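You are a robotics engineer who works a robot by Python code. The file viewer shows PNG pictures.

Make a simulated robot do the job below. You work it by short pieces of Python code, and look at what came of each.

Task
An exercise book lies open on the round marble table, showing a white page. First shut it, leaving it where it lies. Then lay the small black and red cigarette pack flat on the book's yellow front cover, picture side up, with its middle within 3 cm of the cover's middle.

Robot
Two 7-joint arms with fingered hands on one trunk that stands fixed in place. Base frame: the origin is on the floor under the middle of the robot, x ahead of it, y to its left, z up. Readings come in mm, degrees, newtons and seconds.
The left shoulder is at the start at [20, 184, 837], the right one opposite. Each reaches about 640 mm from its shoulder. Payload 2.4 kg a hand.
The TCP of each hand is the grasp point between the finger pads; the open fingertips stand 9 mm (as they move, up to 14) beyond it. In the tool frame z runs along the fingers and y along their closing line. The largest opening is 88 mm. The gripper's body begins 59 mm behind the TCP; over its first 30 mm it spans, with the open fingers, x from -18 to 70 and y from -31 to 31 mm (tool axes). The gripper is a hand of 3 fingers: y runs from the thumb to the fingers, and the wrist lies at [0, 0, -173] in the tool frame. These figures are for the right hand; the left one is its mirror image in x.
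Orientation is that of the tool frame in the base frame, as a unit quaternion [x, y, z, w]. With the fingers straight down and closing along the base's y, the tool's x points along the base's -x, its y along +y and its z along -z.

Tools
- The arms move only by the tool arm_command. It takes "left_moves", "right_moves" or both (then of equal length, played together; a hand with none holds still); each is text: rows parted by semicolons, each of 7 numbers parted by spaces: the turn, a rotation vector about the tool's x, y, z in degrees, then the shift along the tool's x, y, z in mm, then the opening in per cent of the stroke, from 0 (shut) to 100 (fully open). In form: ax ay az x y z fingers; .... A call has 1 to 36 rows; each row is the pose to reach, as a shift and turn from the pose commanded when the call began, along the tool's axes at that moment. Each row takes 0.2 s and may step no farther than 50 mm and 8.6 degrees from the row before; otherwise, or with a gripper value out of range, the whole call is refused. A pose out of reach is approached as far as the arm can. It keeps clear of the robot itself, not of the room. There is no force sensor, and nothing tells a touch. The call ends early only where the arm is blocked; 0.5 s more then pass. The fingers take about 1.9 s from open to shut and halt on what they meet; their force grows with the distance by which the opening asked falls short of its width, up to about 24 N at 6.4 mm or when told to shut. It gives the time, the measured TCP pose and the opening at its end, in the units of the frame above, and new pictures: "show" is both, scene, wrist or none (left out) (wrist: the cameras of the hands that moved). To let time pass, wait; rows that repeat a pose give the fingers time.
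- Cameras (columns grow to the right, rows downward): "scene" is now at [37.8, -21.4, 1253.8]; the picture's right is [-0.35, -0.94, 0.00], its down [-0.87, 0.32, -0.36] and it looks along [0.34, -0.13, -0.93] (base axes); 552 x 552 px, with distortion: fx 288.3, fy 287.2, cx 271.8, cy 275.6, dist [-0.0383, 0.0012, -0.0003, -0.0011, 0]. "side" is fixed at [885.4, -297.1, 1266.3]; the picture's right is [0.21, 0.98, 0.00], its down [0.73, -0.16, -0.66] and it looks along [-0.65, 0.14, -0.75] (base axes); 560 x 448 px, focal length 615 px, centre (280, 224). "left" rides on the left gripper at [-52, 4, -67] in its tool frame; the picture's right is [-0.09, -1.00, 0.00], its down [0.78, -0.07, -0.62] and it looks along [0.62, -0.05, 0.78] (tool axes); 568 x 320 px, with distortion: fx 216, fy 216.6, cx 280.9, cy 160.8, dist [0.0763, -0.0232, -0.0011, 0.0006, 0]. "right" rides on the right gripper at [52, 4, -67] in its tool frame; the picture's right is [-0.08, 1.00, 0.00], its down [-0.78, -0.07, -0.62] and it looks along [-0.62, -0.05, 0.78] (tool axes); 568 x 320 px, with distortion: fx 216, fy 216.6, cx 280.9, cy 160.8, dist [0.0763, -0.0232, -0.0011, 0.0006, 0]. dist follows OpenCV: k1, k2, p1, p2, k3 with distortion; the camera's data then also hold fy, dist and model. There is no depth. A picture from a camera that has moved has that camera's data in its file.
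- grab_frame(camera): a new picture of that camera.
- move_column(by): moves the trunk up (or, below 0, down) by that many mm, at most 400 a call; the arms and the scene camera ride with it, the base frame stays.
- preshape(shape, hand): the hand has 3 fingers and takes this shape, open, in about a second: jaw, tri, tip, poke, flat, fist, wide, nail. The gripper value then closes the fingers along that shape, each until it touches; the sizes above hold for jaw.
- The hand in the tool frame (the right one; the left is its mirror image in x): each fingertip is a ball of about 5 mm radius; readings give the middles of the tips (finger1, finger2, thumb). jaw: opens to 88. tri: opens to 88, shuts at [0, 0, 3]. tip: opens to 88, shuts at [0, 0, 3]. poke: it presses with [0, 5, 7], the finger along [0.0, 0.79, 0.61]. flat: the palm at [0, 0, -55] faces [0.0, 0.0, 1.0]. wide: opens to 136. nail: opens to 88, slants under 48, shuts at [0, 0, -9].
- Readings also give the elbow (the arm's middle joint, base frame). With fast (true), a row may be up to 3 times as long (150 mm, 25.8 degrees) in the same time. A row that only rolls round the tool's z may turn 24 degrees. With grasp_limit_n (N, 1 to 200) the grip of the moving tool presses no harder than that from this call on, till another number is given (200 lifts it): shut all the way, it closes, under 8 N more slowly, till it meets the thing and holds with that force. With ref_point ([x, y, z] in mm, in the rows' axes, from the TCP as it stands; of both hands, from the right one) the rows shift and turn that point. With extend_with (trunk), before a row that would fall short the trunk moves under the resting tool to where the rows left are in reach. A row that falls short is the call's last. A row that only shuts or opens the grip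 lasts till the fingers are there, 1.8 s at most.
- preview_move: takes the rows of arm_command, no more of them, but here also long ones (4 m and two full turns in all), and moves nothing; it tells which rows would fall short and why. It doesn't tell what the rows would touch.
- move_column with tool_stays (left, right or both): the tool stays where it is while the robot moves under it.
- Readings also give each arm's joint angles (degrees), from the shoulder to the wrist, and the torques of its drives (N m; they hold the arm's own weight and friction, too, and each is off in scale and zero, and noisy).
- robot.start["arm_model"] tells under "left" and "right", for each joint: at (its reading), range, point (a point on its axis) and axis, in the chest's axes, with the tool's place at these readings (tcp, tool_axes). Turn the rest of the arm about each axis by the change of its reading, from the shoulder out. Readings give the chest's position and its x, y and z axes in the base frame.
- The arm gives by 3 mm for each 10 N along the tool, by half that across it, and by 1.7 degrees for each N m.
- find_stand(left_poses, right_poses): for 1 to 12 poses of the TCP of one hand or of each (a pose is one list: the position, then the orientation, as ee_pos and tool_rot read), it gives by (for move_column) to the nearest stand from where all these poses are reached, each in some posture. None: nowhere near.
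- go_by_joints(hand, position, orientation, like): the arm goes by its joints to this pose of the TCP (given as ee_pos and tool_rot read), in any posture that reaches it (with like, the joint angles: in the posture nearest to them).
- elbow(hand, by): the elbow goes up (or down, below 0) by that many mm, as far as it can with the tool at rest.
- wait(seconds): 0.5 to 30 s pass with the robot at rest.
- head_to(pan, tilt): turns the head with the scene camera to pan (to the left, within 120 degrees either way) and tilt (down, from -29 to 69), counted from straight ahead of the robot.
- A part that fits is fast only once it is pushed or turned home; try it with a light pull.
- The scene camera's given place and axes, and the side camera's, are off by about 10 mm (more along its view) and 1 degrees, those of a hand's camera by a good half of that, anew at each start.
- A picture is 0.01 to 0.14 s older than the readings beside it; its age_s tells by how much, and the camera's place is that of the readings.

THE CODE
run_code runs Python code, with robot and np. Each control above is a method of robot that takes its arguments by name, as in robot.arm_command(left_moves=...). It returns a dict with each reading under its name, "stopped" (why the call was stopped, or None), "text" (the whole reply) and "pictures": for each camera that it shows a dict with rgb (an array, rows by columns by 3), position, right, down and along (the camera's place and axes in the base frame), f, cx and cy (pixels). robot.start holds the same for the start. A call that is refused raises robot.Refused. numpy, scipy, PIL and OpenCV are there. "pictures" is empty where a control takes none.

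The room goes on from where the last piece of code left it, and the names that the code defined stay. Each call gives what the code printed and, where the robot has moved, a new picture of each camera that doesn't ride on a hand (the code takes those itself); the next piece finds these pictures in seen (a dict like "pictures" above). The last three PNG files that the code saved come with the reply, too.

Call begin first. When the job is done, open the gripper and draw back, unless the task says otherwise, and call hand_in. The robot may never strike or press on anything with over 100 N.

Request:
begin()

```text
The code runs in /workdir/runs/start0.
time: 0.0
left_ee_pos: [326.0, 22.1, 832.4]
left_tool_rot: [0.0, 1.0, 0.0, 0.001]
left_finger_gap: 87.8
left_shape: jaw
left_fingertips: [[-7.4, 49.1, 3.6], [8.3, 48.9, 3.3], [0.1, -49.9, 3.2]]
left_joint angles: [129.3, 12.2, 74.9, 80.6, 128.5, 91.7, -26.2]
left_joint torques: [5.82, 0.94, 2.48, -1.79, 0.05, -0.01, 0.06]
left_elbow: [211.5, 212.3, 986.5]
right_ee_pos: [300.0, -276.3, 811.1]
right_tool_rot: [0.0, 1.0, 0.0, 0.0]
right_finger_gap: 88.2
right_shape: jaw
right_fingertips: [[8.5, 49.1, 4.5], [-8.2, 49.5, 5.0], [-0.1, -50.0, 3.5]]
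right_joint angles: [169.2, 23.0, -1.8, 102.1, -24.2, -67.4, -86.6]
right_joint torques: [4.31, -2.17, 1.18, -2.2, -0.05, 0.01, 0.06]
right_elbow: [87.3, -281.1, 1047.2]
trunk travel left (down, up): [-50.0, 780.0]
chest position: [-0.4, -0.0, 836.6]
chest axes: [[1.0, 0.0, -0.0002], [0.0, 1.0, 0.0001], [0.0002, -0.0001, 1.0]]
head pan, tilt: [-20.4, 68.8]
at 0 s; pictures: scene, side
```

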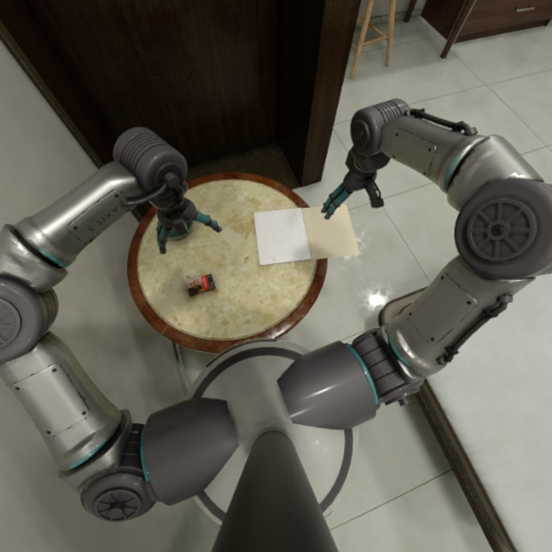

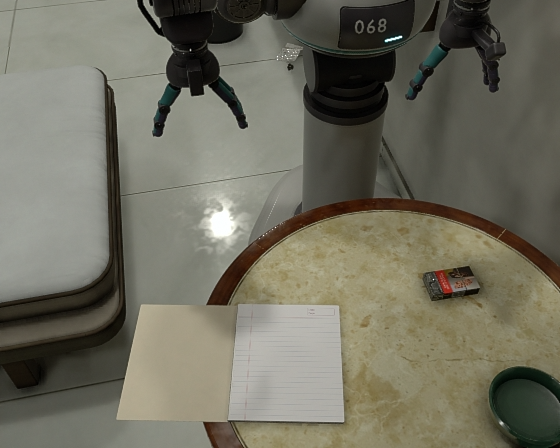

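```python
from PIL import Image
import cv2, json
print(robot.start.keys())
for k,v in robot.start['pictures'].items():
    print(k,{a:(b if a!='rgb' else b.shape) for a,b in v.items()})
print(robot.start['arm_model'])
def save(p,name,scale=2,crop=None):
    im=p['rgb'] if isinstance(p,dict) else p
    im=np.asarray(im).astype(np.uint8)
    if crop: im=im[crop[1]:crop[3],crop[0]:crop[2]]
    im=cv2.resize(im,None,fx=scale,fy=scale,interpolation=cv2.INTER_CUBIC)
    Image.fromarray(im).save(name)
S0=robot.start['pictures']
save(S0['scene'],'a.png',4,(110,150,390,370))
save(S0['side'],'b.png',2.5,(90,180,560,448))
```

```text
dict_keys(['stopped', 'text', 'time', 'left_ee_pos', 'left_tool_rot', 'left_finger_gap', 'left_shape', 'left_fingertips', 'left_joint angles', 'left_joint torques', 'left_elbow', 'right_ee_pos', 'right_tool_rot', 'right_finger_gap', 'right_shape', 'right_fingertips', 'right_joint angles', 'right_joint torques', 'right_elbow', 'trunk travel left (down, up)', 'chest position', 'chest axes', 'head pan, tilt', 'pictures', 'arm_model'])
scene {'position': array([  37.8,  -21.4, 1253.8]), 'right': array([-0.3485, -0.9373,  0.    ]), 'down': array([-0.8737,  0.3249, -0.3621]), 'along': array([ 0.3394, -0.1262, -0.9321]), 'f': 288.3, 'cx': 271.8, 'cy': 275.6, 'fy': 287.2, 'dist': array([-0.0383,  0.0012, -0.0003, -0.0011,  0.    ]), 'model': 'radial', 'age_s': 0.031, 'rgb': (552, 552, 3)}
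right {'position': array([ 249.2, -273. ,  877.5]), 'right': array([ 8.490e-02,  9.964e-01, -3.000e-04]), 'down': array([ 0.781 , -0.0664,  0.621 ]), 'along': array([ 0.6188, -0.0529, -0.7838]), 'f': 216.0, 'cx': 280.9, 'cy': 160.8, 'fy': 216.6, 'dist': array([ 0.0763, -0.0232, -0.0011,  0.0006,  0.    ]), 'model': 'radial', 'age_s': 0.026, 'rgb': (320, 568, 3)}
left {'position': array([376.3,  25.4, 899.3]), 'right': array([ 8.430e-02, -9.964e-01, -4.000e-04]), 'down': array([-0.7816, -0.0664,  0.6203]), 'along': array([-0.6181, -0.0519, -0.7843]), 'f': 216.0, 'cx': 280.9, 'cy': 160.8, 'fy': 216.6, 'dist': array([ 0.0763, -0.0232, -0.0011,  0.0006,  0.    ]), 'model': 'radial', 'age_s': 0.042, 'rgb': (320, 568, 3)}
side {'position': array([ 885.4, -297.1, 1266.3]), 'right': array([0.2071, 0.9783, 0.    ]), 'down': array([ 0.7329, -0.1551, -0.6624]), 'along': array([-0.648 ,  0.1372, -0.7492]), 'f': 615.4, 'cx': 280.0, 'cy': 224.0, 'age_s': 0.028, 'rgb': (448, 560, 3)}
{'left': {'at': [129.34, 12.17, 74.9, 80.64, 128.51, 91.66, -26.15], 'range': [[-66.0, 170.0], [-23.0, 147.0], [-147.0, 147.0], [2.0, 144.0], [-164.0, 164.0], [-115.0, 115.0], [-172.0, 172.0]], 'point': [[19.8, 123.2, 0.2], [19.8, 184.4, 0.2], [74.0, 199.5, 44.7], [209.1, 210.1, 146.6], [258.4, 156.2, 165.0], [324.7, 21.6, 169.4], [324.7, 21.6, 114.4]], 'axis': [[0.0, -1.0, 0.0001], [-0.6341, 0.0001, 0.7733], [-0.7559, -0.2109, -0.6198], [0.5697, 0.2546, -0.7814], [-0.4413, 0.8969, -0.0294], [0.8973, 0.4415, 0.0012], [-0.0013, -0.0001, 1.0]], 'slides': [False, False, False, False, False, False, False], 'tcp': [324.9, 21.6, -3.7], 'tool_axes': [[-1.0, -0.0008, -0.0013], [-0.0008, 1.0, 0.0001], [0.0013, 0.0001, -1.0]]}, 'right': {'at': [169.2, 23.04, -1.76, 102.11, -24.2, -67.4, -86.61], 'range': [[-66.0, 170.0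], [-23.0, 147.0], [-147.0, 147.0], [2.0, 144.0], [-164.0, 164.0], [-115.0, 115.0], [-172.0, 172.0]], 'point': [[19.8, -123.1, 0.2], [19.8, -184.3, 0.2], [32.2, -212.3, 65.1], [86.7, -278.6, 211.3], [161.6, -284.9, 206.2], [300.0, -276.7, 148.6], [300.0, -276.7, 93.6]], 'axis': [[0.0, -1.0, 0.0001], [0.9823, 0.0, -0.1871], [0.1722, -0.3912, 0.904], [0.1033, 0.9199, 0.3784], [0.9217, 0.0545, -0.384], [0.059, -0.9983, 0.0], [0.0003, 0.0, -1.0]], 'slides': [False, False, False, False, False, False, False], 'tcp': [300.0, -276.7, -24.5], 'tool_axes': [[-1.0, 0.0, -0.0003], [0.0, 1.0, 0.0], [0.0003, 0.0, -1.0]]}}
at 0 s; pictures: a.png, b.png
```

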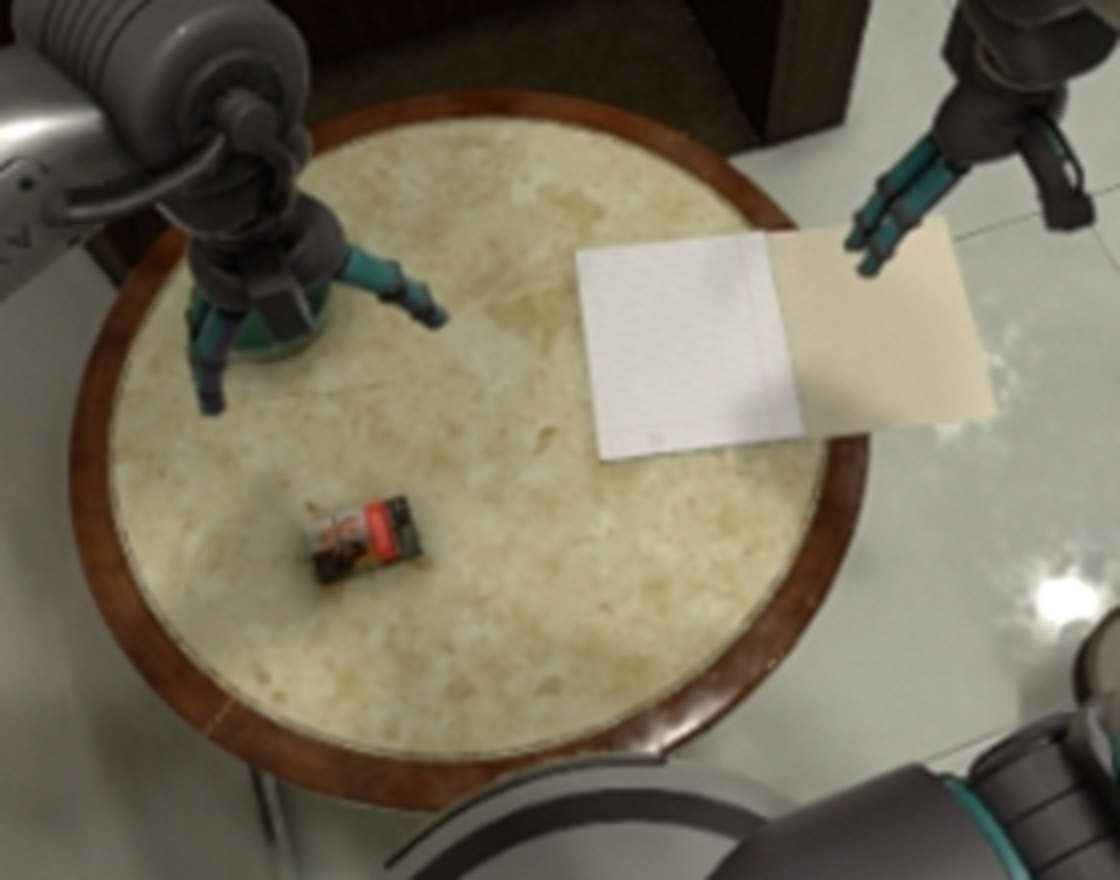

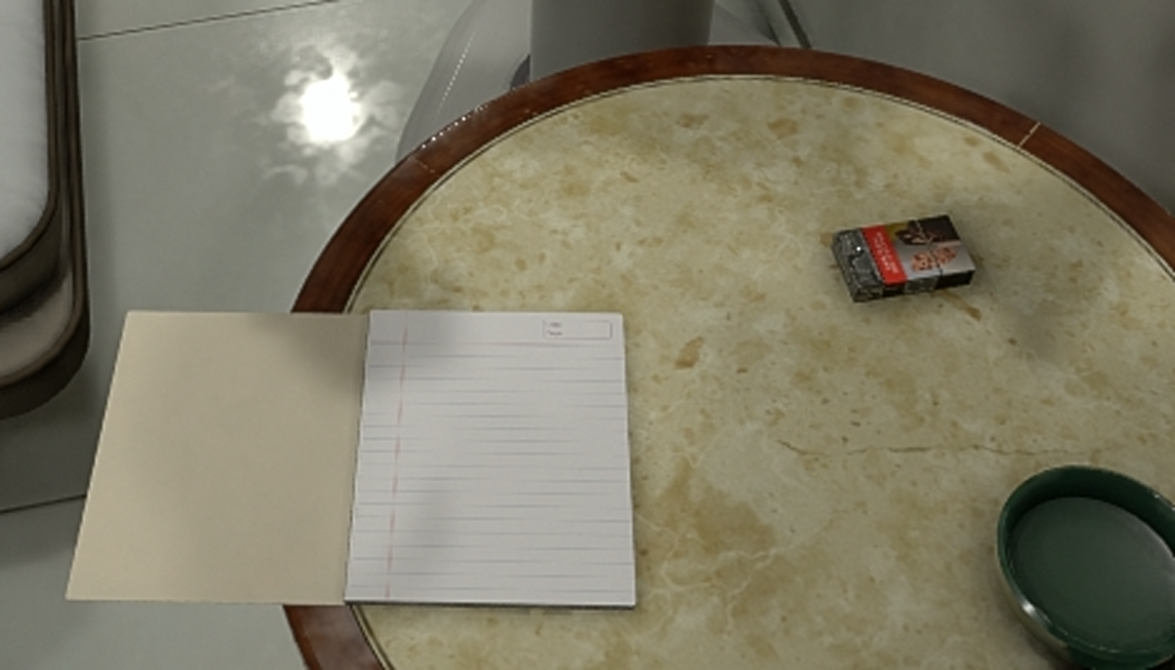

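```python
def ray(p,u,v):
    K=np.array([[p['f'],0,p['cx']],[0,p.get('fy',p['f']),p['cy']],[0,0,1.]])
    d=np.array(p.get('dist',np.zeros(5)),float)
    xy=cv2.undistortPoints(np.array([[[u,v]]],float),K,d)[0,0]
    r=xy[0]*np.array(p['right'])+xy[1]*np.array(p['down'])+np.array(p['along'])
    return np.array(p['position'],float),r/np.linalg.norm(r)
def proj(p,X):
    X=np.atleast_2d(np.array(X,float))-np.array(p['position'])
    R=np.array([p['right'],p['down'],p['along']])
    c=X@R.T
    K=np.array([[p['f'],0,p['cx']],[0,p.get('fy',p['f']),p['cy']],[0,0,1.]])
    d=np.array(p.get('dist',np.zeros(5)),float)
    return cv2.projectPoints(c,np.zeros(3),np.zeros(3),K,d)[0][:,0]
def onz(p,u,v,z):
    o,r=ray(p,u,v); return o+r*(z-o[2])/r[2]
def tri(*obs):
    A=np.zeros((3,3));b=np.zeros(3);rs=[]
    for p,u,v in obs:
        o,r=ray(p,u,v);M=np.eye(3)-np.outer(r,r);A+=M;b+=M@o;rs.append((o,M))
    X=np.linalg.solve(A,b)
    return X,[round(float(np.linalg.norm(M@(X-o))),1) for o,M in rs]
np.set_printoptions(precision=1,suppress=True)
sc=lambda u,v:(S0['scene'],110+(u+.5)/4-.5,150+(v+.5)/4-.5)
sd=lambda u,v:(S0['side'],90+(u+.5)/2.5-.5,180+(v+.5)/2.5-.5)
pairs={'page far left':((577,250),(635,603)),'page near left':((601,460),(622,313)),'spine far':((766,233),(346,600)),'spine near':((804,435),(370,310)),'cov far':((944,216),(67,598)),'cov near':((997,415),(128,311)),
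'pack a':((406,497),(851,287)),'pack b':((306,525),(974,268)),'pack c':((319,583),(947,215))}
for k,(a,b) in pairs.items(): print(k,tri(sc(*a),sd(*b)))
save(S0['left'],'a.png',2);save(S0['right'],'b.png',2)
```

```text
page far left (array([ 555.4, -145.3,  462.1]), [6.5, 6.5])
page near left (array([ 373. , -101.6,  463.7]), [6.1, 6.1])
spine far (array([ 519.1, -297.3,  457.5]), [5.1, 5.1])
spine near (array([ 338.2, -253.2,  463.7]), [4.4, 4.4])
cov far (array([ 485. , -445.7,  453.9]), [3.1, 3.1])
cov near (array([ 303.8, -401.1,  458.4]), [3.6, 3.6])
pack a (array([390.8,  41.7, 473.2]), [5.2, 5.2])
pack b (array([395.1, 118. , 476.4]), [8.1, 8.1])
pack c (array([350.2, 120.5, 473.1]), [7.8, 7.8])
at 0 s; pictures: a.png, b.png
```

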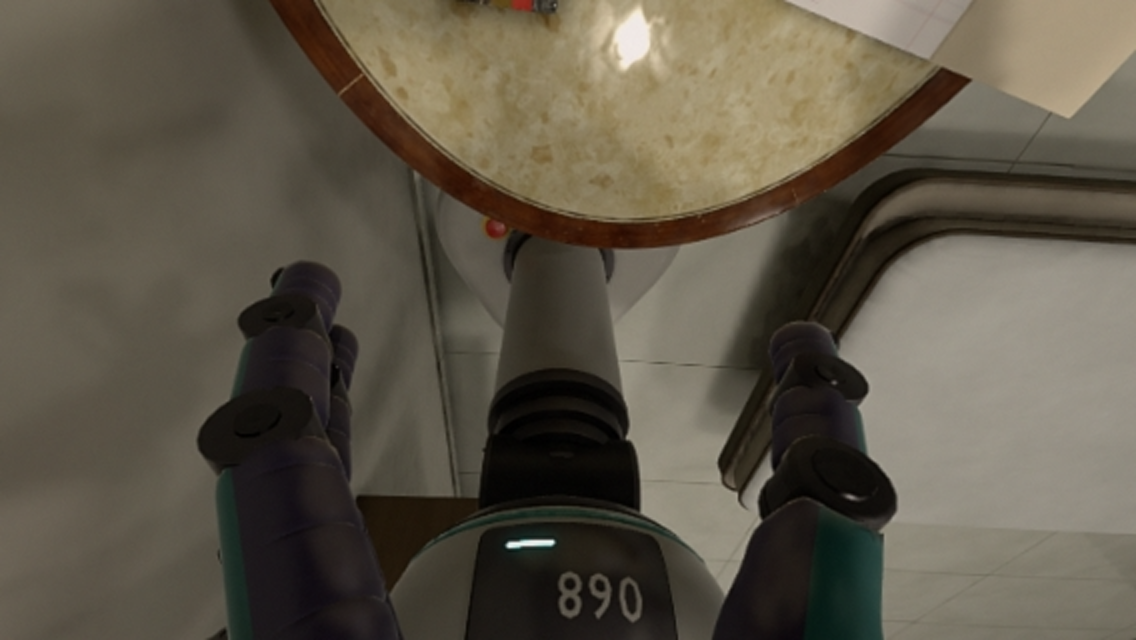

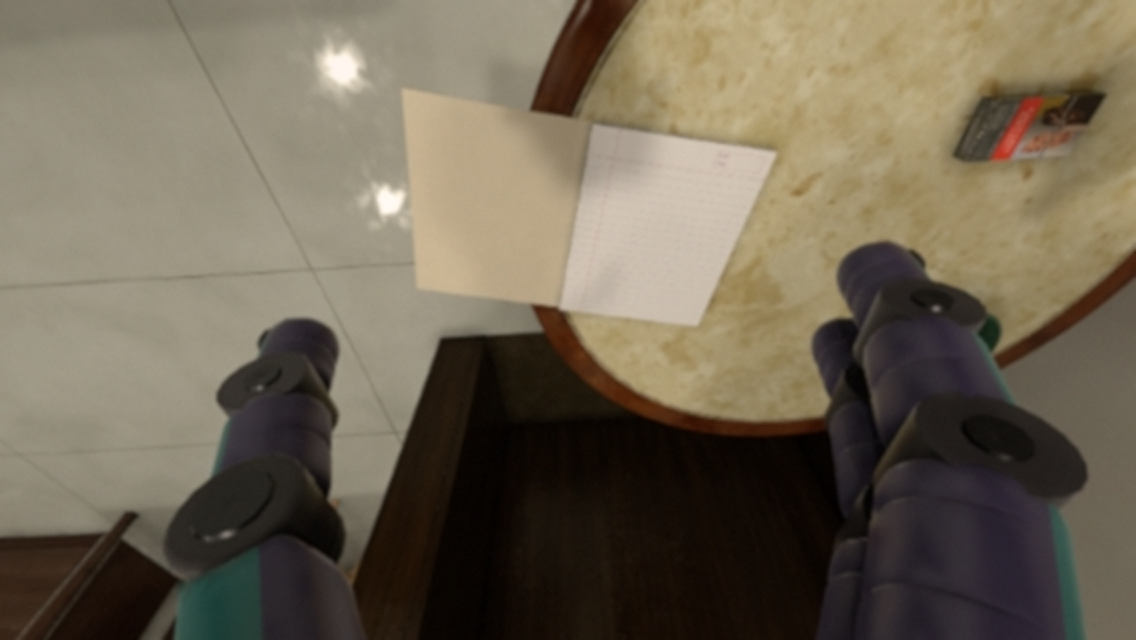

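```python
rh=lambda u,v:(S0['right'],(u+.5)/2-.5,(v+.5)/2-.5)
lh=lambda u,v:(S0['left'],(u+.5)/2-.5,(v+.5)/2-.5)
rp={'page far left':(698,325),'page near left':(776,151),'spine far':(560,308),'spine near':(592,124),'cov far':(417,288),'cov near':(403,89)}
for k in rp:
    a,b=pairs[k]
    print(k,tri(sc(*a),sd(*b),rh(*rp[k])), tri(sd(*b),rh(*rp[k])))
print(tri(lh(1069,117),rh(403,89)),tri(lh(929,59),rh(592,124)))
# table rim
pts=[onz(*sc(u,v),455) for u,v in [(70,470),(480,91),(868,450),(205,738),(130,267),(790,222),(780,670),(420,810)]]
pts=np.array(pts);print(pts)
A=np.c_[2*pts[:,:2],np.ones(len(pts))];s=np.linalg.lstsq(A,(pts[:,:2]**2).sum(1),rcond=None)[0];print(s[:2],np.sqrt(s[2]+s[0]**2+s[1]**2))
for z in (200,300,400):
    print(z,[onz(S0['side'],u,v,z) for u,v in [(100,68),(108,270),(0,305)]], [onz(S0['scene'],u,v,z) for u,v in [(430,380),(500,520)]])
save(S0['scene'],'a.png',2);save(S0['side'],'b.png',2)
```

```text
page far left (array([ 561.3, -145.8,  480.6]), [17.4, 4.7, 14.7]) (array([ 570. , -145.6,  493. ]), [0.5, 0.5])
page near left (array([ 379.5, -100.7,  474.9]), [13.6, 3.1, 11.3]) (array([ 387.6, -100. ,  484.2]), [0.9, 0.9])
spine far (array([ 526.5, -297.3,  475.7]), [16.8, 5.3, 15.6]) (array([ 535.3, -296.4,  489.8]), [3.6, 3.6])
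spine near (array([ 344.5, -254.1,  469.7]), [9.4, 4.5, 9.4]) (array([ 351.4, -253.3,  480.2]), [3.1, 3.1])
cov far (array([ 491.6, -446.1,  471. ]), [14.6, 6.8, 16.3]) (array([ 499.2, -444.3,  485.3]), [7.4, 7.4])
cov near (array([ 308.9, -404.2,  464.2]), [7.4, 7.0, 10.8]) (array([ 315.5, -402.1,  476.1]), [6.8, 6.8])
(array([ 309.7, -401.5,  496.3]), [1.5, 1.5]) (array([ 343. , -256.8,  505.6]), [1.8, 1.8])
[[ 507.4  271.9  455. ]
 [ 741.8 -127.   455. ]
 [ 311.9 -300.8  455. ]
 [ 272.   219.3  455. ]
 [ 670.8  194.1  455. ]
 [ 522.5 -326.   455. ]
 [ 178.2 -172.4  455. ]
 [ 173.6   92.9  455. ]]
[453.1 -28.2] 306.9722129449456
200 [array([-755.2, -498.2,  200. ]), array([  16.2, -494.4,  200. ]), array([  62.1, -715.7,  200. ])] [array([-139.4, -545.5,  200. ]), array([-584.6, -541.7,  200. ])]
300 [array([-601.3, -479.3,  300. ]), array([  97.7, -475.9,  300. ]), array([ 139.3, -676.4,  300. ])] [array([-122.6, -495.8,  300. ]), array([-525.5, -492.3,  300. ])]
400 [array([-447.5, -460.5,  400. ]), array([ 179.2, -457.4,  400. ]), array([ 216.5, -637.2,  400. ])] [array([-105.8, -446. ,  400. ]), array([-466.5, -443. ,  400. ])]
at 0 s; pictures: a.png, b.png
```

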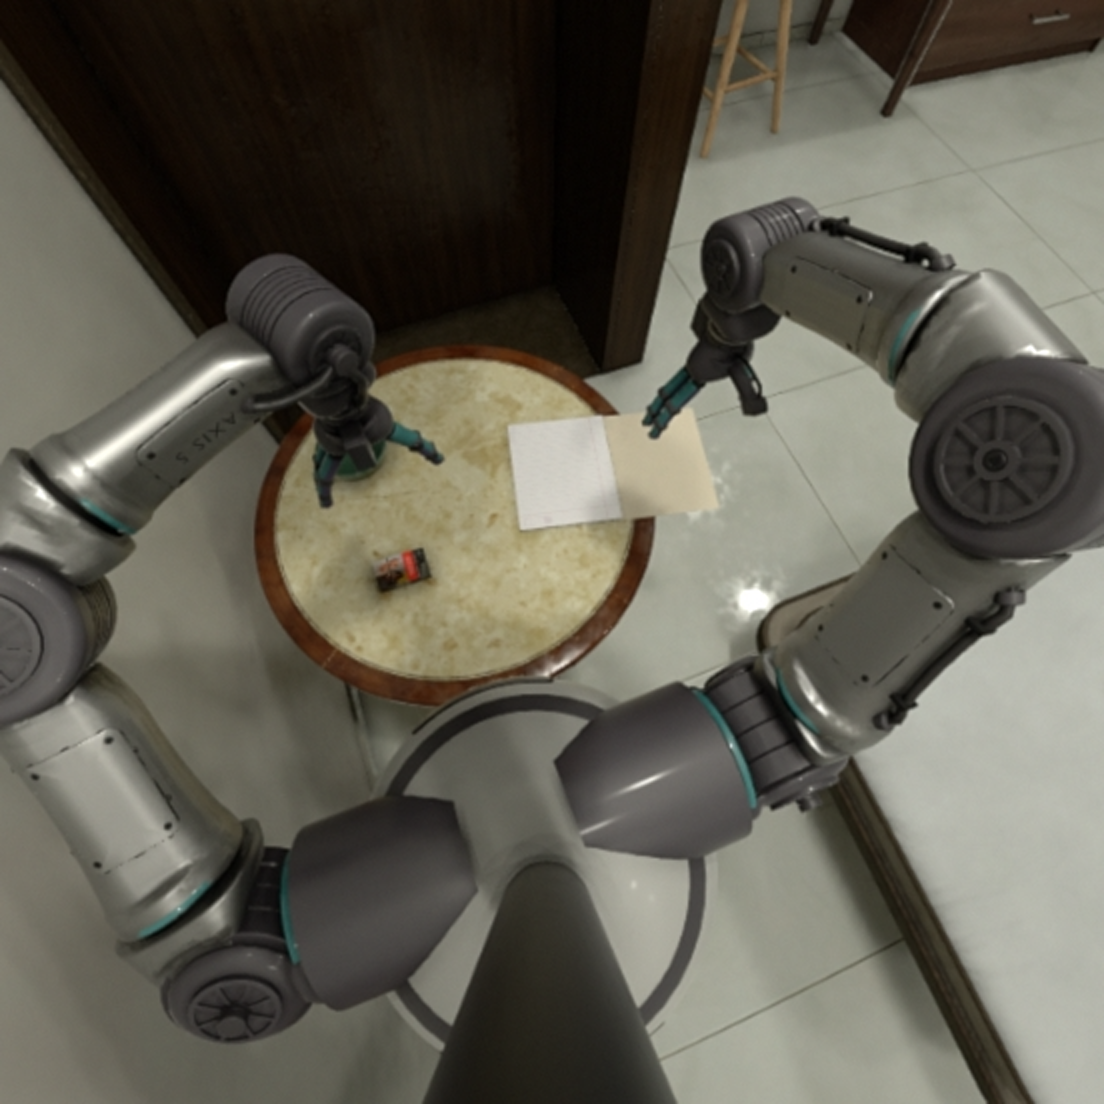

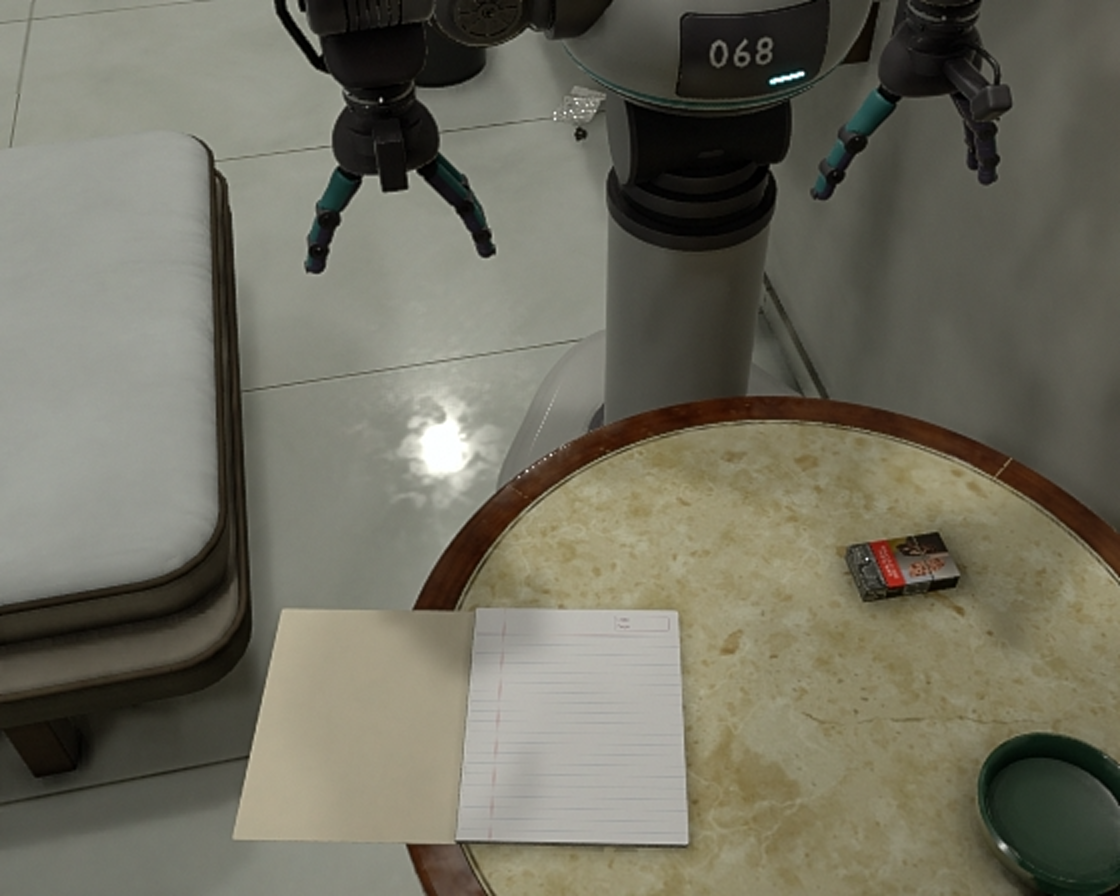

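```python
from scipy.spatial.transform import Rotation as Rot, Slerp
last=dict(robot.start)
grip={'left':100,'right':100}
def upd(r):
    global last
    last=r; return r
def pose(h): return np.array(last[h+'_ee_pos'],float),Rot.from_quat(last[h+'_tool_rot'])
def rows_for(h,way,g=None,mm=30,deg=6,start=None):
    p0,R0=start or pose(h); rows=[]; p,R=p0,R0
    g=grip[h] if g is None else g
    for (p1,R1) in way:
        p1=np.array(p1,float)
        n=max(1,int(np.ceil(max(np.linalg.norm(p1-p)/mm,np.degrees((R.inv()*R1).magnitude())/deg))))
        rv=(R.inv()*R1).as_rotvec()
        for i in range(1,n+1):
            pi=p+(p1-p)*i/n; Ri=R*Rot.from_rotvec(rv*i/n)
            rows.append(list(np.degrees((R0.inv()*Ri).as_rotvec()))+list(R0.inv().apply(pi-p0))+[g])
        p,R=p1,R1
    return rows
def txt(rows): return '; '.join(' '.join('%.2f'%x for x in r) for r in rows)
def rep(h):
    print(h,'pos',np.array(last[h+'_ee_pos']),'rot',last[h+'_tool_rot'],'gap',last[h+'_finger_gap'],'q',last[h+'_joint angles'],'elbow',last[h+'_elbow'],'chest z',last['chest position'][2],'stopped',last['stopped'])
def move(h,way,g=None,mm=30,deg=6,show='none',quiet=False,**kw):
    rows=rows_for(h,way,g,mm,deg)
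    assert len(rows)<=36,len(rows)
    if g is not None: grip[h]=g
    r=upd(robot.arm_command(**{h+'_moves':txt(rows)},show=show,**kw))
    if not quiet or r['stopped']: rep(h)
    return r
def prev(h,way,mm=30,deg=6):
    rows=rows_for(h,way,None,mm,deg)
    r=robot.preview_move(**{h+'_moves':txt(rows)}); print(len(rows),r['text']); return r
def RZ(z,y):
    z=np.array(z,float);z/=np.linalg.norm(z);y=np.array(y,float);y-=z*(y@z);y/=np.linalg.norm(y)
    return Rot.from_matrix(np.c_[np.cross(y,z),y,z])
DOWN=Rot.from_quat([0,1,0,0])
def grab(c):
    return robot.grab_frame(camera=c)['pictures'][c]
def pitch(a,yaw=0): # fingers down, tilted back toward the robot by a
    return Rot.from_euler('z',yaw,degrees=True)*Rot.from_euler('y',a,degrees=True)*DOWN
prev('right',[([300,-250,700],pitch(10))])
prev('right',[([330,-200,650],pitch(10,20))])
prev('right',[([330,-330,650],pitch(0,30))])
```

```text
4 every row is in reach
right fingertips at the last pose, as now bent (base frame): [[292.0, -201.0, 698.0], [307.0, -201.0, 695.0], [300.0, -300.0, 698.0]]
7 every row is in reach
right fingertips at the last pose, as now bent (base frame): [[305.0, -157.0, 648.0], [320.0, -152.0, 645.0], [347.0, -248.0, 648.0]]
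6 every row is in reach
right fingertips at the last pose, as now bent (base frame): [[299.0, -292.0, 647.0], [313.0, -284.0, 647.0], [355.0, -374.0, 648.0]]
at 0 s; pictures: scene, side
```

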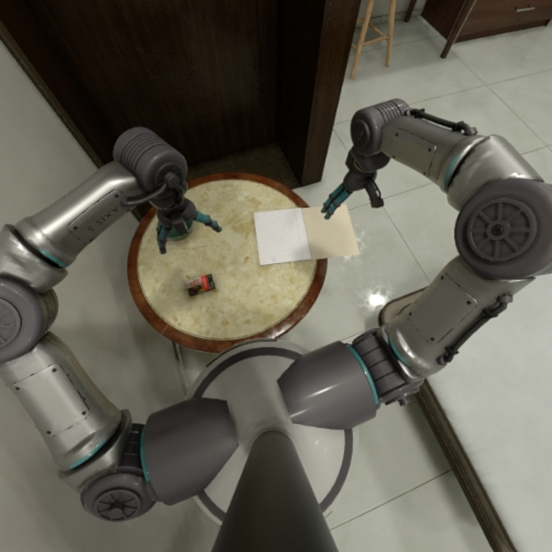

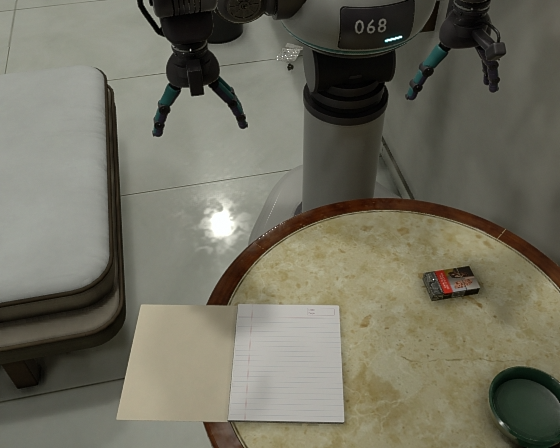

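```python
V=[]
def view(h):
    p=grab(h); p['tcp']=pose(h)[0]; p['R']=pose(h)[1]; p['hand']=h; V.append(p); return p
view('right')
for P,R in [([330,-330,680],pitch(0,0)),([420,-300,650],pitch(0,0)),([400,-200,640],pitch(0,0)),([380,-230,620],pitch(0,-30))]:
    move('right',[(P,R)]); view('right')
def sheet(ps,name,scale=1,cols=2):
    ims=[cv2.resize(np.asarray(p['rgb']).astype(np.uint8),None,fx=scale,fy=scale,interpolation=cv2.INTER_CUBIC) for p in ps]
    while len(ims)%cols: ims.append(np.zeros_like(ims[0]))
    Image.fromarray(np.vstack([np.hstack(ims[i:i+cols]) for i in range(0,len(ims),cols)])).save(name)
sheet(V[1:],'a.png',1.5)
```

```text
right pos [ 332.1 -332.6  680.1] rot [0.0, 1.0, 0.0, 0.0] gap 88.2 q [145.8, 32.6, -5.5, 97.0, -32.2, -47.0, -91.1] elbow [156.1, -314.7, 984.2] chest z 836.6 stopped None
right pos [ 417.9 -299.1  651.1] rot [0.0, 1.0, 0.0, -0.001] gap 88.2 q [120.6, 24.6, 9.4, 65.8, -24.9, -56.5, -92.4] elbow [224.1, -282.0, 925.1] chest z 836.6 stopped None
right pos [ 401.8 -198.4  639.5] rot [0.0, 1.0, -0.001, 0.0] gap 88.2 q [124.6, 11.9, 11.4, 81.9, -22.8, -45.7, -76.8] elbow [226.3, -225.4, 952.5] chest z 836.6 stopped None
right pos [ 378.5 -231.5  620.2] rot [0.259, 0.966, 0.001, 0.0] gap 88.2 q [126.4, 12.3, 2.4, 89.7, -15.1, -37.3, -56.3] elbow [225.0, -232.4, 956.9] chest z 836.6 stopped None
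at 6 s; pictures: scene, side, a.png
```

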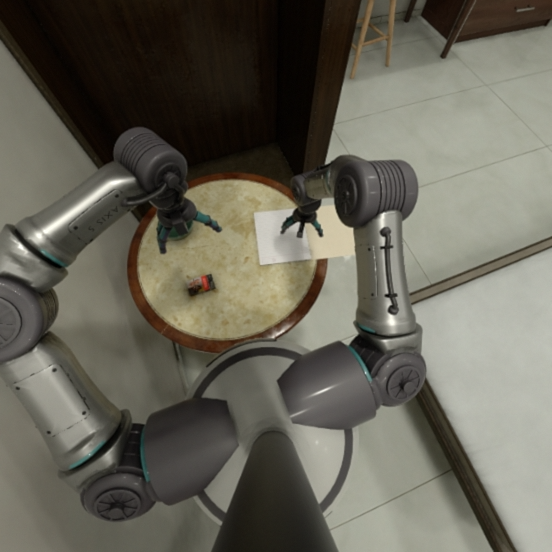

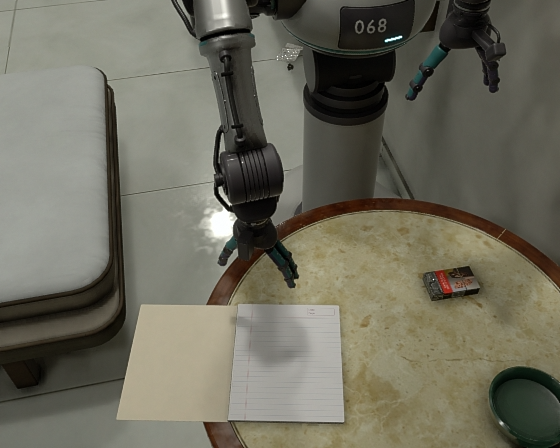

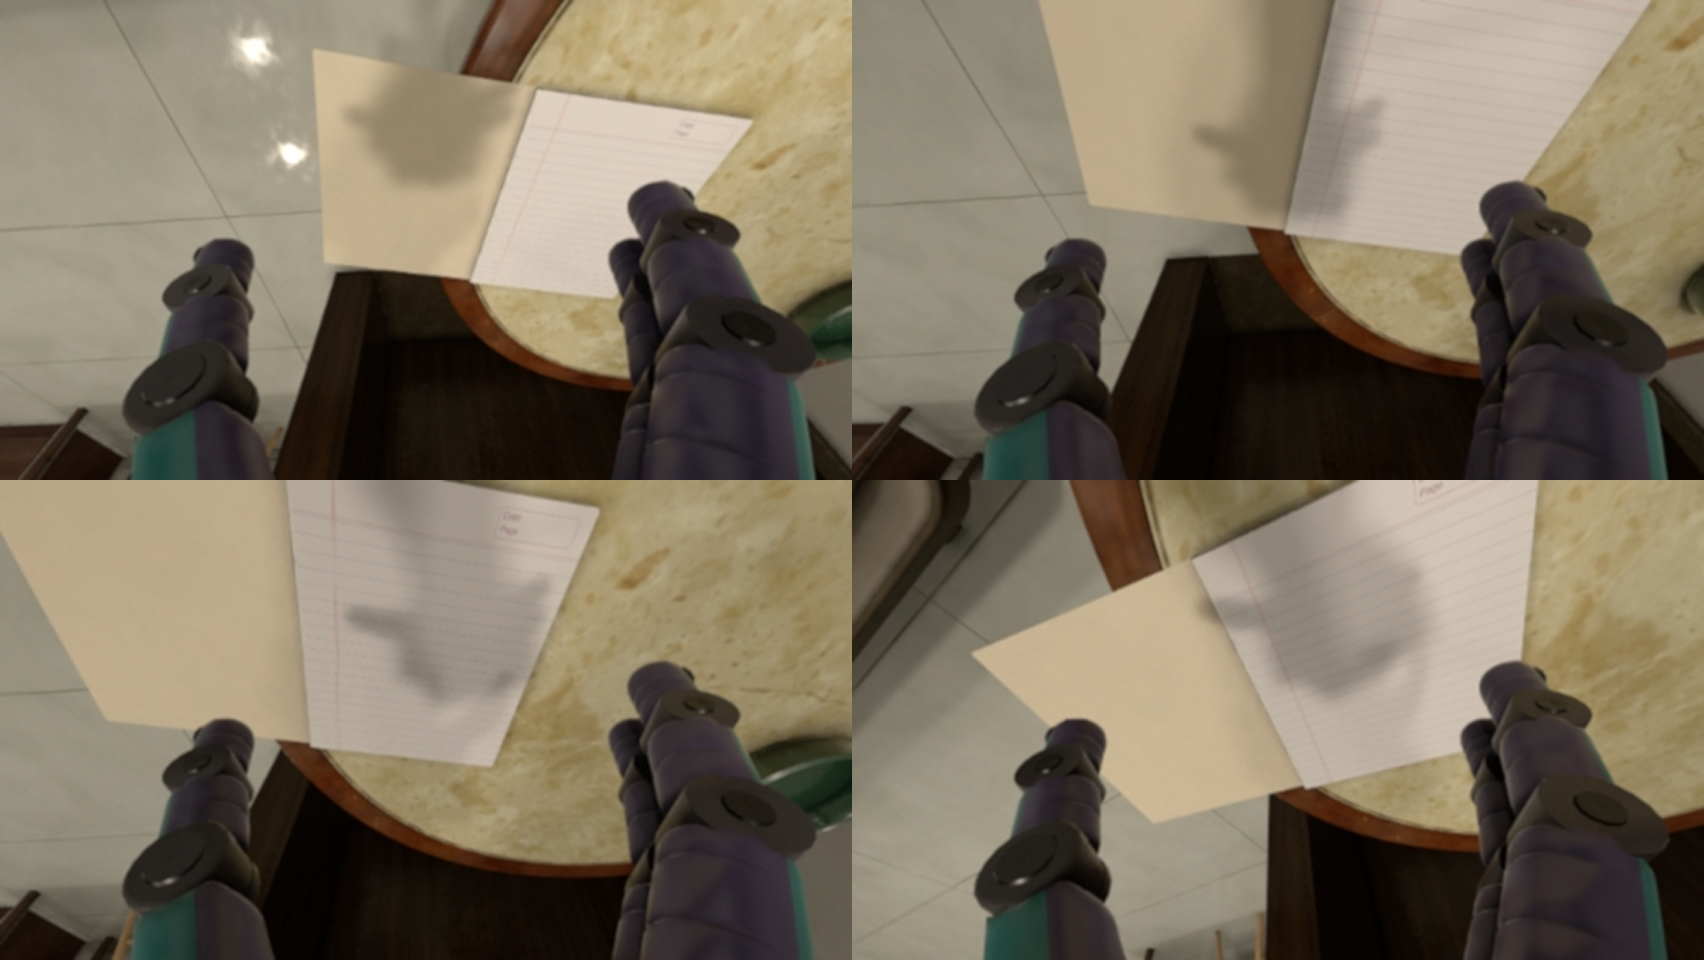

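```python
def s15(i,u,v):
    k=i-1; return (u-852*(k%2)+.5)/1.5-.5,(v-480*(k//2)+.5)/1.5-.5
obs=[]
for k in rp: obs.append((S0['right'],'right',k,rh(*rp[k])[1:]))
O={1:{'cov near':(313,49),'spine near':(537,88),'page near left':(753,120),'cov far':(324,262),'spine far':(471,281),'page far left':(613,298)},
2:{'cov far':(1090,204),'spine far':(1285,233)},
3:{'page near left':(600,508),'cov far':(106,720),'spine far':(311,746),'page far left':(493,766)},
4:{'cov near':(971,654),'spine near':(1192,559),'cov far':(1154,824),'spine far':(1306,789)}}
for i in O:
    for k,uv in O[i].items(): obs.append((V[i],'right',k,s15(i,*uv)))
for k in rp:
    obs.append((S0['scene'],'scene',k,sc(*pairs[k][0])[1:])); obs.append((S0['side'],'side',k,sd(*pairs[k][1])[1:]))
obs.append((S0['left'],'left','cov near',lh(1069,117)[1:]));obs.append((S0['left'],'left','spine near',lh(929,59)[1:]))
from scipy.optimize import least_squares
cams=['right','left','scene','side']
def corr(p,c):
    R=np.array([p['right'],p['down'],p['along']]).T
    R2=R@Rot.from_rotvec(np.radians(c[3:])).as_matrix()
    q=dict(p); q['position']=np.array(p['position'])+R@c[:3]; q['right'],q['down'],q['along']=R2.T; return q
def BA(obs,X0):
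    names=list(X0)
    sig=np.array([[4,4,4,.6,.6,.6]]*2+[[8,8,14,1,1,1]]*2)
    def f(x):
        C=x[:24].reshape(4,6);X=dict(zip(names,x[24:].reshape(-1,3)));r=[]
        for p,c,k,uv in obs: r+=list((proj(corr(p,C[cams.index(c)]),X[k])[0]-uv)/0.7)
        return np.r_[r,(C/sig).ravel()]
    s=least_squares(f,np.r_[np.zeros(24),np.concatenate([X0[k] for k in names])],loss='soft_l1')
    print('rms px',np.sqrt(np.mean((s.fun[:-24]*.7)**2)))
    cov=np.linalg.inv(s.jac.T@s.jac); sd_=np.sqrt(np.diag(cov))
    C=dict(zip(cams,s.x[:24].reshape(4,6)));X=dict(zip(names,s.x[24:].reshape(-1,3)))
    for c in C: print(c,C[c])
    for i,k in enumerate(X): print(k,X[k],sd_[24+3*i:27+3*i])
    return C,X
C,X=BA(obs,{k:tri(sc(*pairs[k][0]),sd(*pairs[k][1]))[0] for k in rp})
```

```text
rms px 0.3739720132384684
right [-6.4 -1.5  5.2  0.4  0.3  0.1]
left [-0.6  0.  -1.8  0.   0.2  0.3]
scene [  1.5  -4.7 -17.1   1.1   0.1   0.1]
side [-4.4 -4.4 -3.4  0.9 -0.5  0.4]
page far left [ 555.4 -155.5  504.3] [1.7 1.3 5.2]
page near left [ 377.7 -112.9  504.8] [1.4 1.4 5.3]
spine far [ 521.  -303.2  503.1] [1.4 1.2 5.1]
spine near [ 342.2 -261.   503.5] [1.4 1.2 5.1]
cov far [ 486.2 -447.5  498. ] [1.5 1.4 5.1]
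cov near [ 308.3 -404.4  499.6] [1.5 1.4 5. ]
at 6 s; pictures: none, as the robot has not moved
```

```python
Sn=X['spine near'].copy();Sf=X['spine far'].copy()
U=Sf-Sn;U[2]=0;U/=np.linalg.norm(U);N=np.cross([0,0,1],U);Zv=np.array([0,0,1.])
H0=Sn.copy();H0[2]=501
print(U,N,np.degrees(np.arctan2(U[1],U[0])))
csc=corr(S0['scene'],C['scene'])
pts=np.array([onz(csc,*sc(u,v)[1:],498) for u,v in [(70,470),(480,91),(868,450),(205,738),(130,267),(790,222),(780,670),(420,810)]])
A=np.c_[2*pts[:,:2],np.ones(len(pts))];s=np.linalg.lstsq(A,(pts[:,:2]**2).sum(1),rcond=None)[0];print('table',s[:2],np.sqrt(s[2]+s[0]**2+s[1]**2))
def arc(a,r=118,d=25):
    a=np.radians(a); rad=-N*np.cos(a)+Zv*np.sin(a)
    return H0+U*d+rad*r, Rot.from_matrix(np.c_[rad,np.cross(U,rad),U])
# arm kinematics
AM=robot.start['arm_model']
def fk(h,q,cz=None):
    m=AM[h];T=np.eye(4);pts=[]
    for i in range(7):
        p=np.array(m['point'][i]);pts.append(T[:3,:3]@p+T[:3,3])
        Rm=Rot.from_rotvec(np.array(m['axis'][i])*np.radians(q[i]-m['at'][i])).as_matrix()
        Ti=np.eye(4);Ti[:3,:3]=Rm;Ti[:3,3]=p-Rm@p;T=T@Ti
    o=np.array([0,0,last['chest position'][2] if cz is None else cz])
    return T[:3,:3]@m['tcp']+T[:3,3]+o, Rot.from_matrix(T[:3,:3]@np.array(m['tool_axes']).T), np.array(pts)+o
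print(fk('right',last['right_joint angles'])[0],fk('right',last['right_joint angles'])[1].as_quat())
def ik(h,P,R,q0,cz=None):
    rg=np.array(AM[h]['range']);q0=np.clip(q0,rg[:,0]+1,rg[:,1]-1)
    def f(q):
        p,r,_=fk(h,q,cz);return np.r_[p-P,3*np.degrees((r.inv()*R).as_rotvec()),0.01*(q-q0)]
    s=least_squares(f,q0,bounds=(rg[:,0],rg[:,1]));return s.x,np.linalg.norm(s.fun[:6])
for q0 in ([80,30,0,90,0,60,90],[80,30,0,90,0,-60,-90],[80,30,0,90,0,-100,90],[40,30,0,90,0,60,0],[40,30,0,90,0,60,-150]):
    q=np.array(q0,float);print('---')
    for a,d in [(0,-50),(0,25),(50,25),(100,25),(150,25)]:
        q,e=ik('right',*arc(a,d=d),q);print(a,q,round(e,1),fk('right',q)[2][3])
```

```text
[ 1.  -0.2  0. ] [ 0.2  1.  -0. ] -13.265887983626707
table [458.3 -36. ] 301.5907065552431
[ 377.5 -230.5  621.2] [ 0.3  1.   0.  -0. ]
---
0 [ 54.4  46.2  21.4  86.1 -38.7 109.  172. ] 0.0 [ 146.1 -350.2  716.6]
0 [ 56.   47.4  32.6  73.3 -41.6  90.4 172. ] 0.0 [ 150.2 -351.   722.2]
50 [ 89.4  42.2   5.4 107.1 -29.7 102.9 117. ] 0.0 [ 198.5 -343.1  808.9]
100 [ 94.7  16.8   6.2 116.6  -3.1 111.6  71.3] 0.0 [ 251.1 -250.5  829.8]
150 [ 82.1  -5.8   7.4  96.   18.6 105.7  26.6] 0.0 [ 251.6 -156.5  778.4]
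---
0 [  45.1   -4.4  -41.6   86.1   44.   106.2 -129.7] 0.0 [ 176.  -183.2  653.7]
0 [  49.8   -1.6  -46.4   73.3   38.8   91.7 -134.6] 0.0 [ 191.1 -196.7  668.2]
50 [  58.4  -22.9  -59.4  107.1   45.3   90.4 -166.1] 0.0 [ 208.  -111.9  705.4]
100 [  -4.3  -23.  -147.   115.6   57.9   31.8 -172. ] 21.8 [  24.9 -103.9  610. ]
150 [   9.8  -23.  -147.   103.6   14.8   41.1 -172. ] 128.0 [  80.  -103.9  618.1]
---
0 [  34.1  -13.4  -59.6   86.  -119.1  -94.1   59.7] 0.0 [ 142.4 -150.9  632.4]
0 [  39.8   -8.4  -64.6   73.2 -125.   -82.2   54.2] 0.0 [ 164.9 -172.7  645.1]
50 [  58.2  -23.   -59.7  107.1 -134.5  -90.2   14. ] 0.0 [ 207.5 -111.6  704.8]
100 [  88.7  -23.   -23.7  116.6 -146.1  -99.5  -65.5] 0.0 [ 243.5 -100.4  807.9]
150 [  81.7  -23.    -9.6   95.9 -142.6  -97.  -136.8] 0.0 [235.7 -94.8 779.4]
---
0 [  44.1   -5.5  -43.4   86.1   45.9  105.  -128.5] 0.0 [ 173.2 -179.1  651.4]
0 [  48.8   -2.4  -48.2   73.3   40.6   90.8 -133.6] 0.0 [ 188.9 -193.6  665.8]
50 [  58.2  -23.   -59.6  107.1   45.4   90.3 -166. ] 0.0 [ 207.5 -111.6  704.9]
100 [  -4.3  -23.  -147.   115.6   57.9   31.8 -172. ] 21.8 [  24.9 -103.9  610. ]
150 [   9.8  -23.  -147.   103.6   14.8   41.1 -172. ] 128.0 [  80.  -103.9  618.1]
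---
0 [  58.6   31.7    1.6   85.6  -16.7  115.  -172. ] 4.8 [ 180.2 -309.4  708.2]
0 [  62.9   30.2    2.1   73.3  -14.9   99.6 -170.8] 0.0 [ 192.4 -303.7  719. ]
50 [  64.9  -18.7  -51.   107.1   39.6   95.8 -172. ] 0.0 [ 224.  -127.   723.1]
100 [  -4.3  -23.  -147.   115.6   57.9   31.8 -172. ] 21.8 [  24.9 -103.9  610. ]
150 [   9.8  -23.  -147.   103.6   14.8   41.1 -172. ] 128.0 [  80.  -103.9  618.1]
at 6 s; pictures: none, as the robot has not moved
```

```python
def arc(a,r=112,d=25,pt=12,phi=None):
    if phi is None: phi=28+a*(122/150)
    a=np.radians(a); rad=-N*np.cos(a)+Zv*np.sin(a)
    f=np.radians(phi); xr=-N*np.cos(f)+Zv*np.sin(f)
    R=Rot.from_rotvec(N*np.radians(pt))*Rot.from_matrix(np.c_[xr,np.cross(U,xr),U])
    return H0+U*d+rad*r, R
print(arc(0)[1].as_matrix().round(2).tolist())
q=np.array([70,35,5,95,-25,100,150.])
Pp,Rp=arc(0,d=-55);Pp=Pp+[0,0,110]
qp,e=ik('right',Pp,Rp,q);print(qp,e);q=qp
for a,d in [(0,-55),(0,25),(50,25),(100,25),(150,25),(150,-40)]:
    q,e=ik('right',*arc(a,d=d),q);print(a,q,round(e,1),fk('right',q)[2][3],fk('right',q)[2][5])
move('right',[([300,-360,680],pitch(0,-30))])
q0=np.array(last['right_joint angles'])
for t in np.linspace(0,1,7):
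    p,r,pts=fk('right',q0+(qp-q0)*t);print(p,pts[3],pts[5])
```

```text
[[-0.11, -0.29, 0.95], [-0.88, -0.41, -0.22], [0.46, -0.86, -0.21]]
[ 97.9  35.8 -21.7 129.2 -29.7 114.1 151.9] 0.0027454948981596905
0 [ 67.8  33.3  -2.4  99.4 -20.6 109.3 156. ] 0.0 [ 194.6 -316.5  737.3] [  98.2 -318.5  537. ]
0 [ 73.9  31.5  -2.   86.6 -18.3  91.  158.6] 0.0 [ 208.2 -310.1  755.4] [ 176.1 -336.9  537. ]
50 [ 94.   13.  -18.9 114.5  -4.7  99.2 127.9] 0.0 [ 252.2 -246.5  828.4] [ 185.3 -298.   622.8]
100 [ 99.9 -12.5 -14.5 122.7  18.   93.5  93.7] 0.0 [ 255.7 -139.1  852.5] [ 206.2 -209.   647.3]
150 [ 90.1 -23.   -7.7 105.   33.1  85.9  44.9] 0.0 [241.4 -94.  811.1] [ 224.  -133.5  593. ]
150 [ 87.1 -23.    0.1 115.8  36.5 101.8  45.8] 0.0 [238.4 -90.7 799.5] [ 160.8 -118.6  593. ]
right pos [ 300.1 -359.1  679.6] rot [0.258, 0.966, 0.0, 0.0] gap 88.2 q [151.1, 30.9, -17.2, 101.9, -24.9, -42.5, -72.3] elbow [139.2, -312.9, 1000.7] chest z 836.6 stopped None
[ 300.  -359.3  681.4] [ 139.  -313.7 1001. ] [ 299.8 -359.7  854.5]
[ 323.  -363.3  629.6] [ 161.5 -316.8  979.2] [ 285.3 -354.6  798.3]
[ 333.9 -364.2  593. ] [ 180.2 -319.9  954.3] [ 260.1 -348.8  748.8]
[ 332.6 -363.   572.9] [ 194.6 -323.   927.1] [ 226.2 -342.2  707.8]
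[ 319.7 -361.   569.7] [ 204.4 -326.   898.2] [ 186.2 -334.9  676.8]
[ 296.  -359.2  582.9] [ 209.5 -329.   868.6] [ 142.7 -327.   656.5]
[ 263.  -357.4  611. ] [ 209.9 -331.9  838.8] [  98.2 -318.5  647. ]
at 7 s; pictures: scene, side
```

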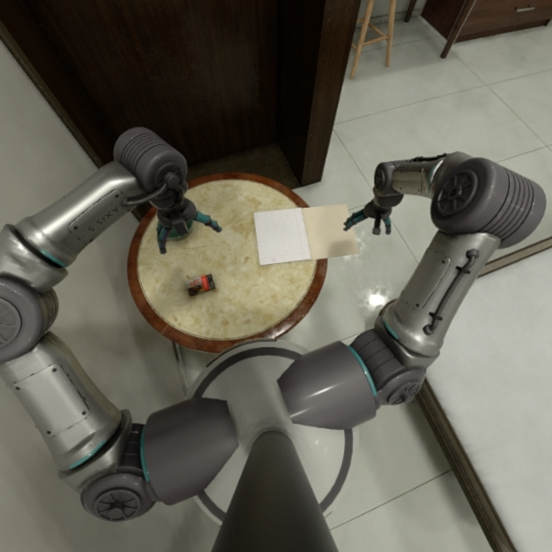

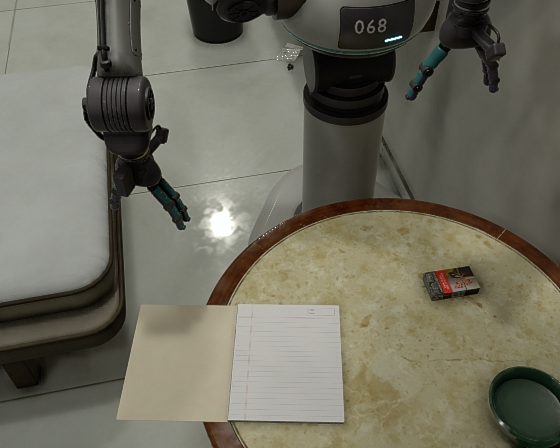

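```python
move('right',[pose('right')],g=45)
Pp,Rp=arc(0,d=-50);Pp=Pp+[0,0,100]
qp,e=ik('right',Pp,Rp,qp);print(qp,e)
upd(robot.go_by_joints(hand='right',position=list(Pp),orientation=list(Rp.as_quat()),like=list(qp)));rep('right');print(Pp,Rp.as_quat().round(3).tolist())
way=[arc(0,d=-50),arc(0)]+[arc(a) for a in range(10,151,10)]+[arc(150,d=-40)]
prev('right',way,mm=45,deg=8.5)
save(view('right'),'a.png',2)
```

```text
right pos [ 300.2 -359.2  679.3] rot [0.259, 0.966, 0.001, 0.0] gap 38.4 q [150.9, 30.9, -17.2, 101.9, -24.9, -42.5, -72.3] elbow [137.5, -313.9, 1002.6] chest z 836.6 stopped None
[ 95.9  36.  -19.4 126.2 -28.7 112.7 152. ] 0.0002302800404490262
right pos [ 268.9 -358.2  600.7] rot [0.616, -0.474, 0.573, -0.26] gap 39.5 q [102.2, 50.7, -14.8, 126.2, -40.4, 103.4, 137.9] elbow [170.6, -373.1, 844.8] chest z 836.1 stopped None
[ 267.9 -358.6  601. ] [0.615, -0.475, 0.573, -0.26]
22 every row is in reach
right fingertips at the last pose, as now bent (base frame): [[333.0, -165.0, 582.0], [328.0, -179.0, 574.0], [326.0, -145.0, 535.0]]
at 13 s; pictures: scene, side, a.png
```

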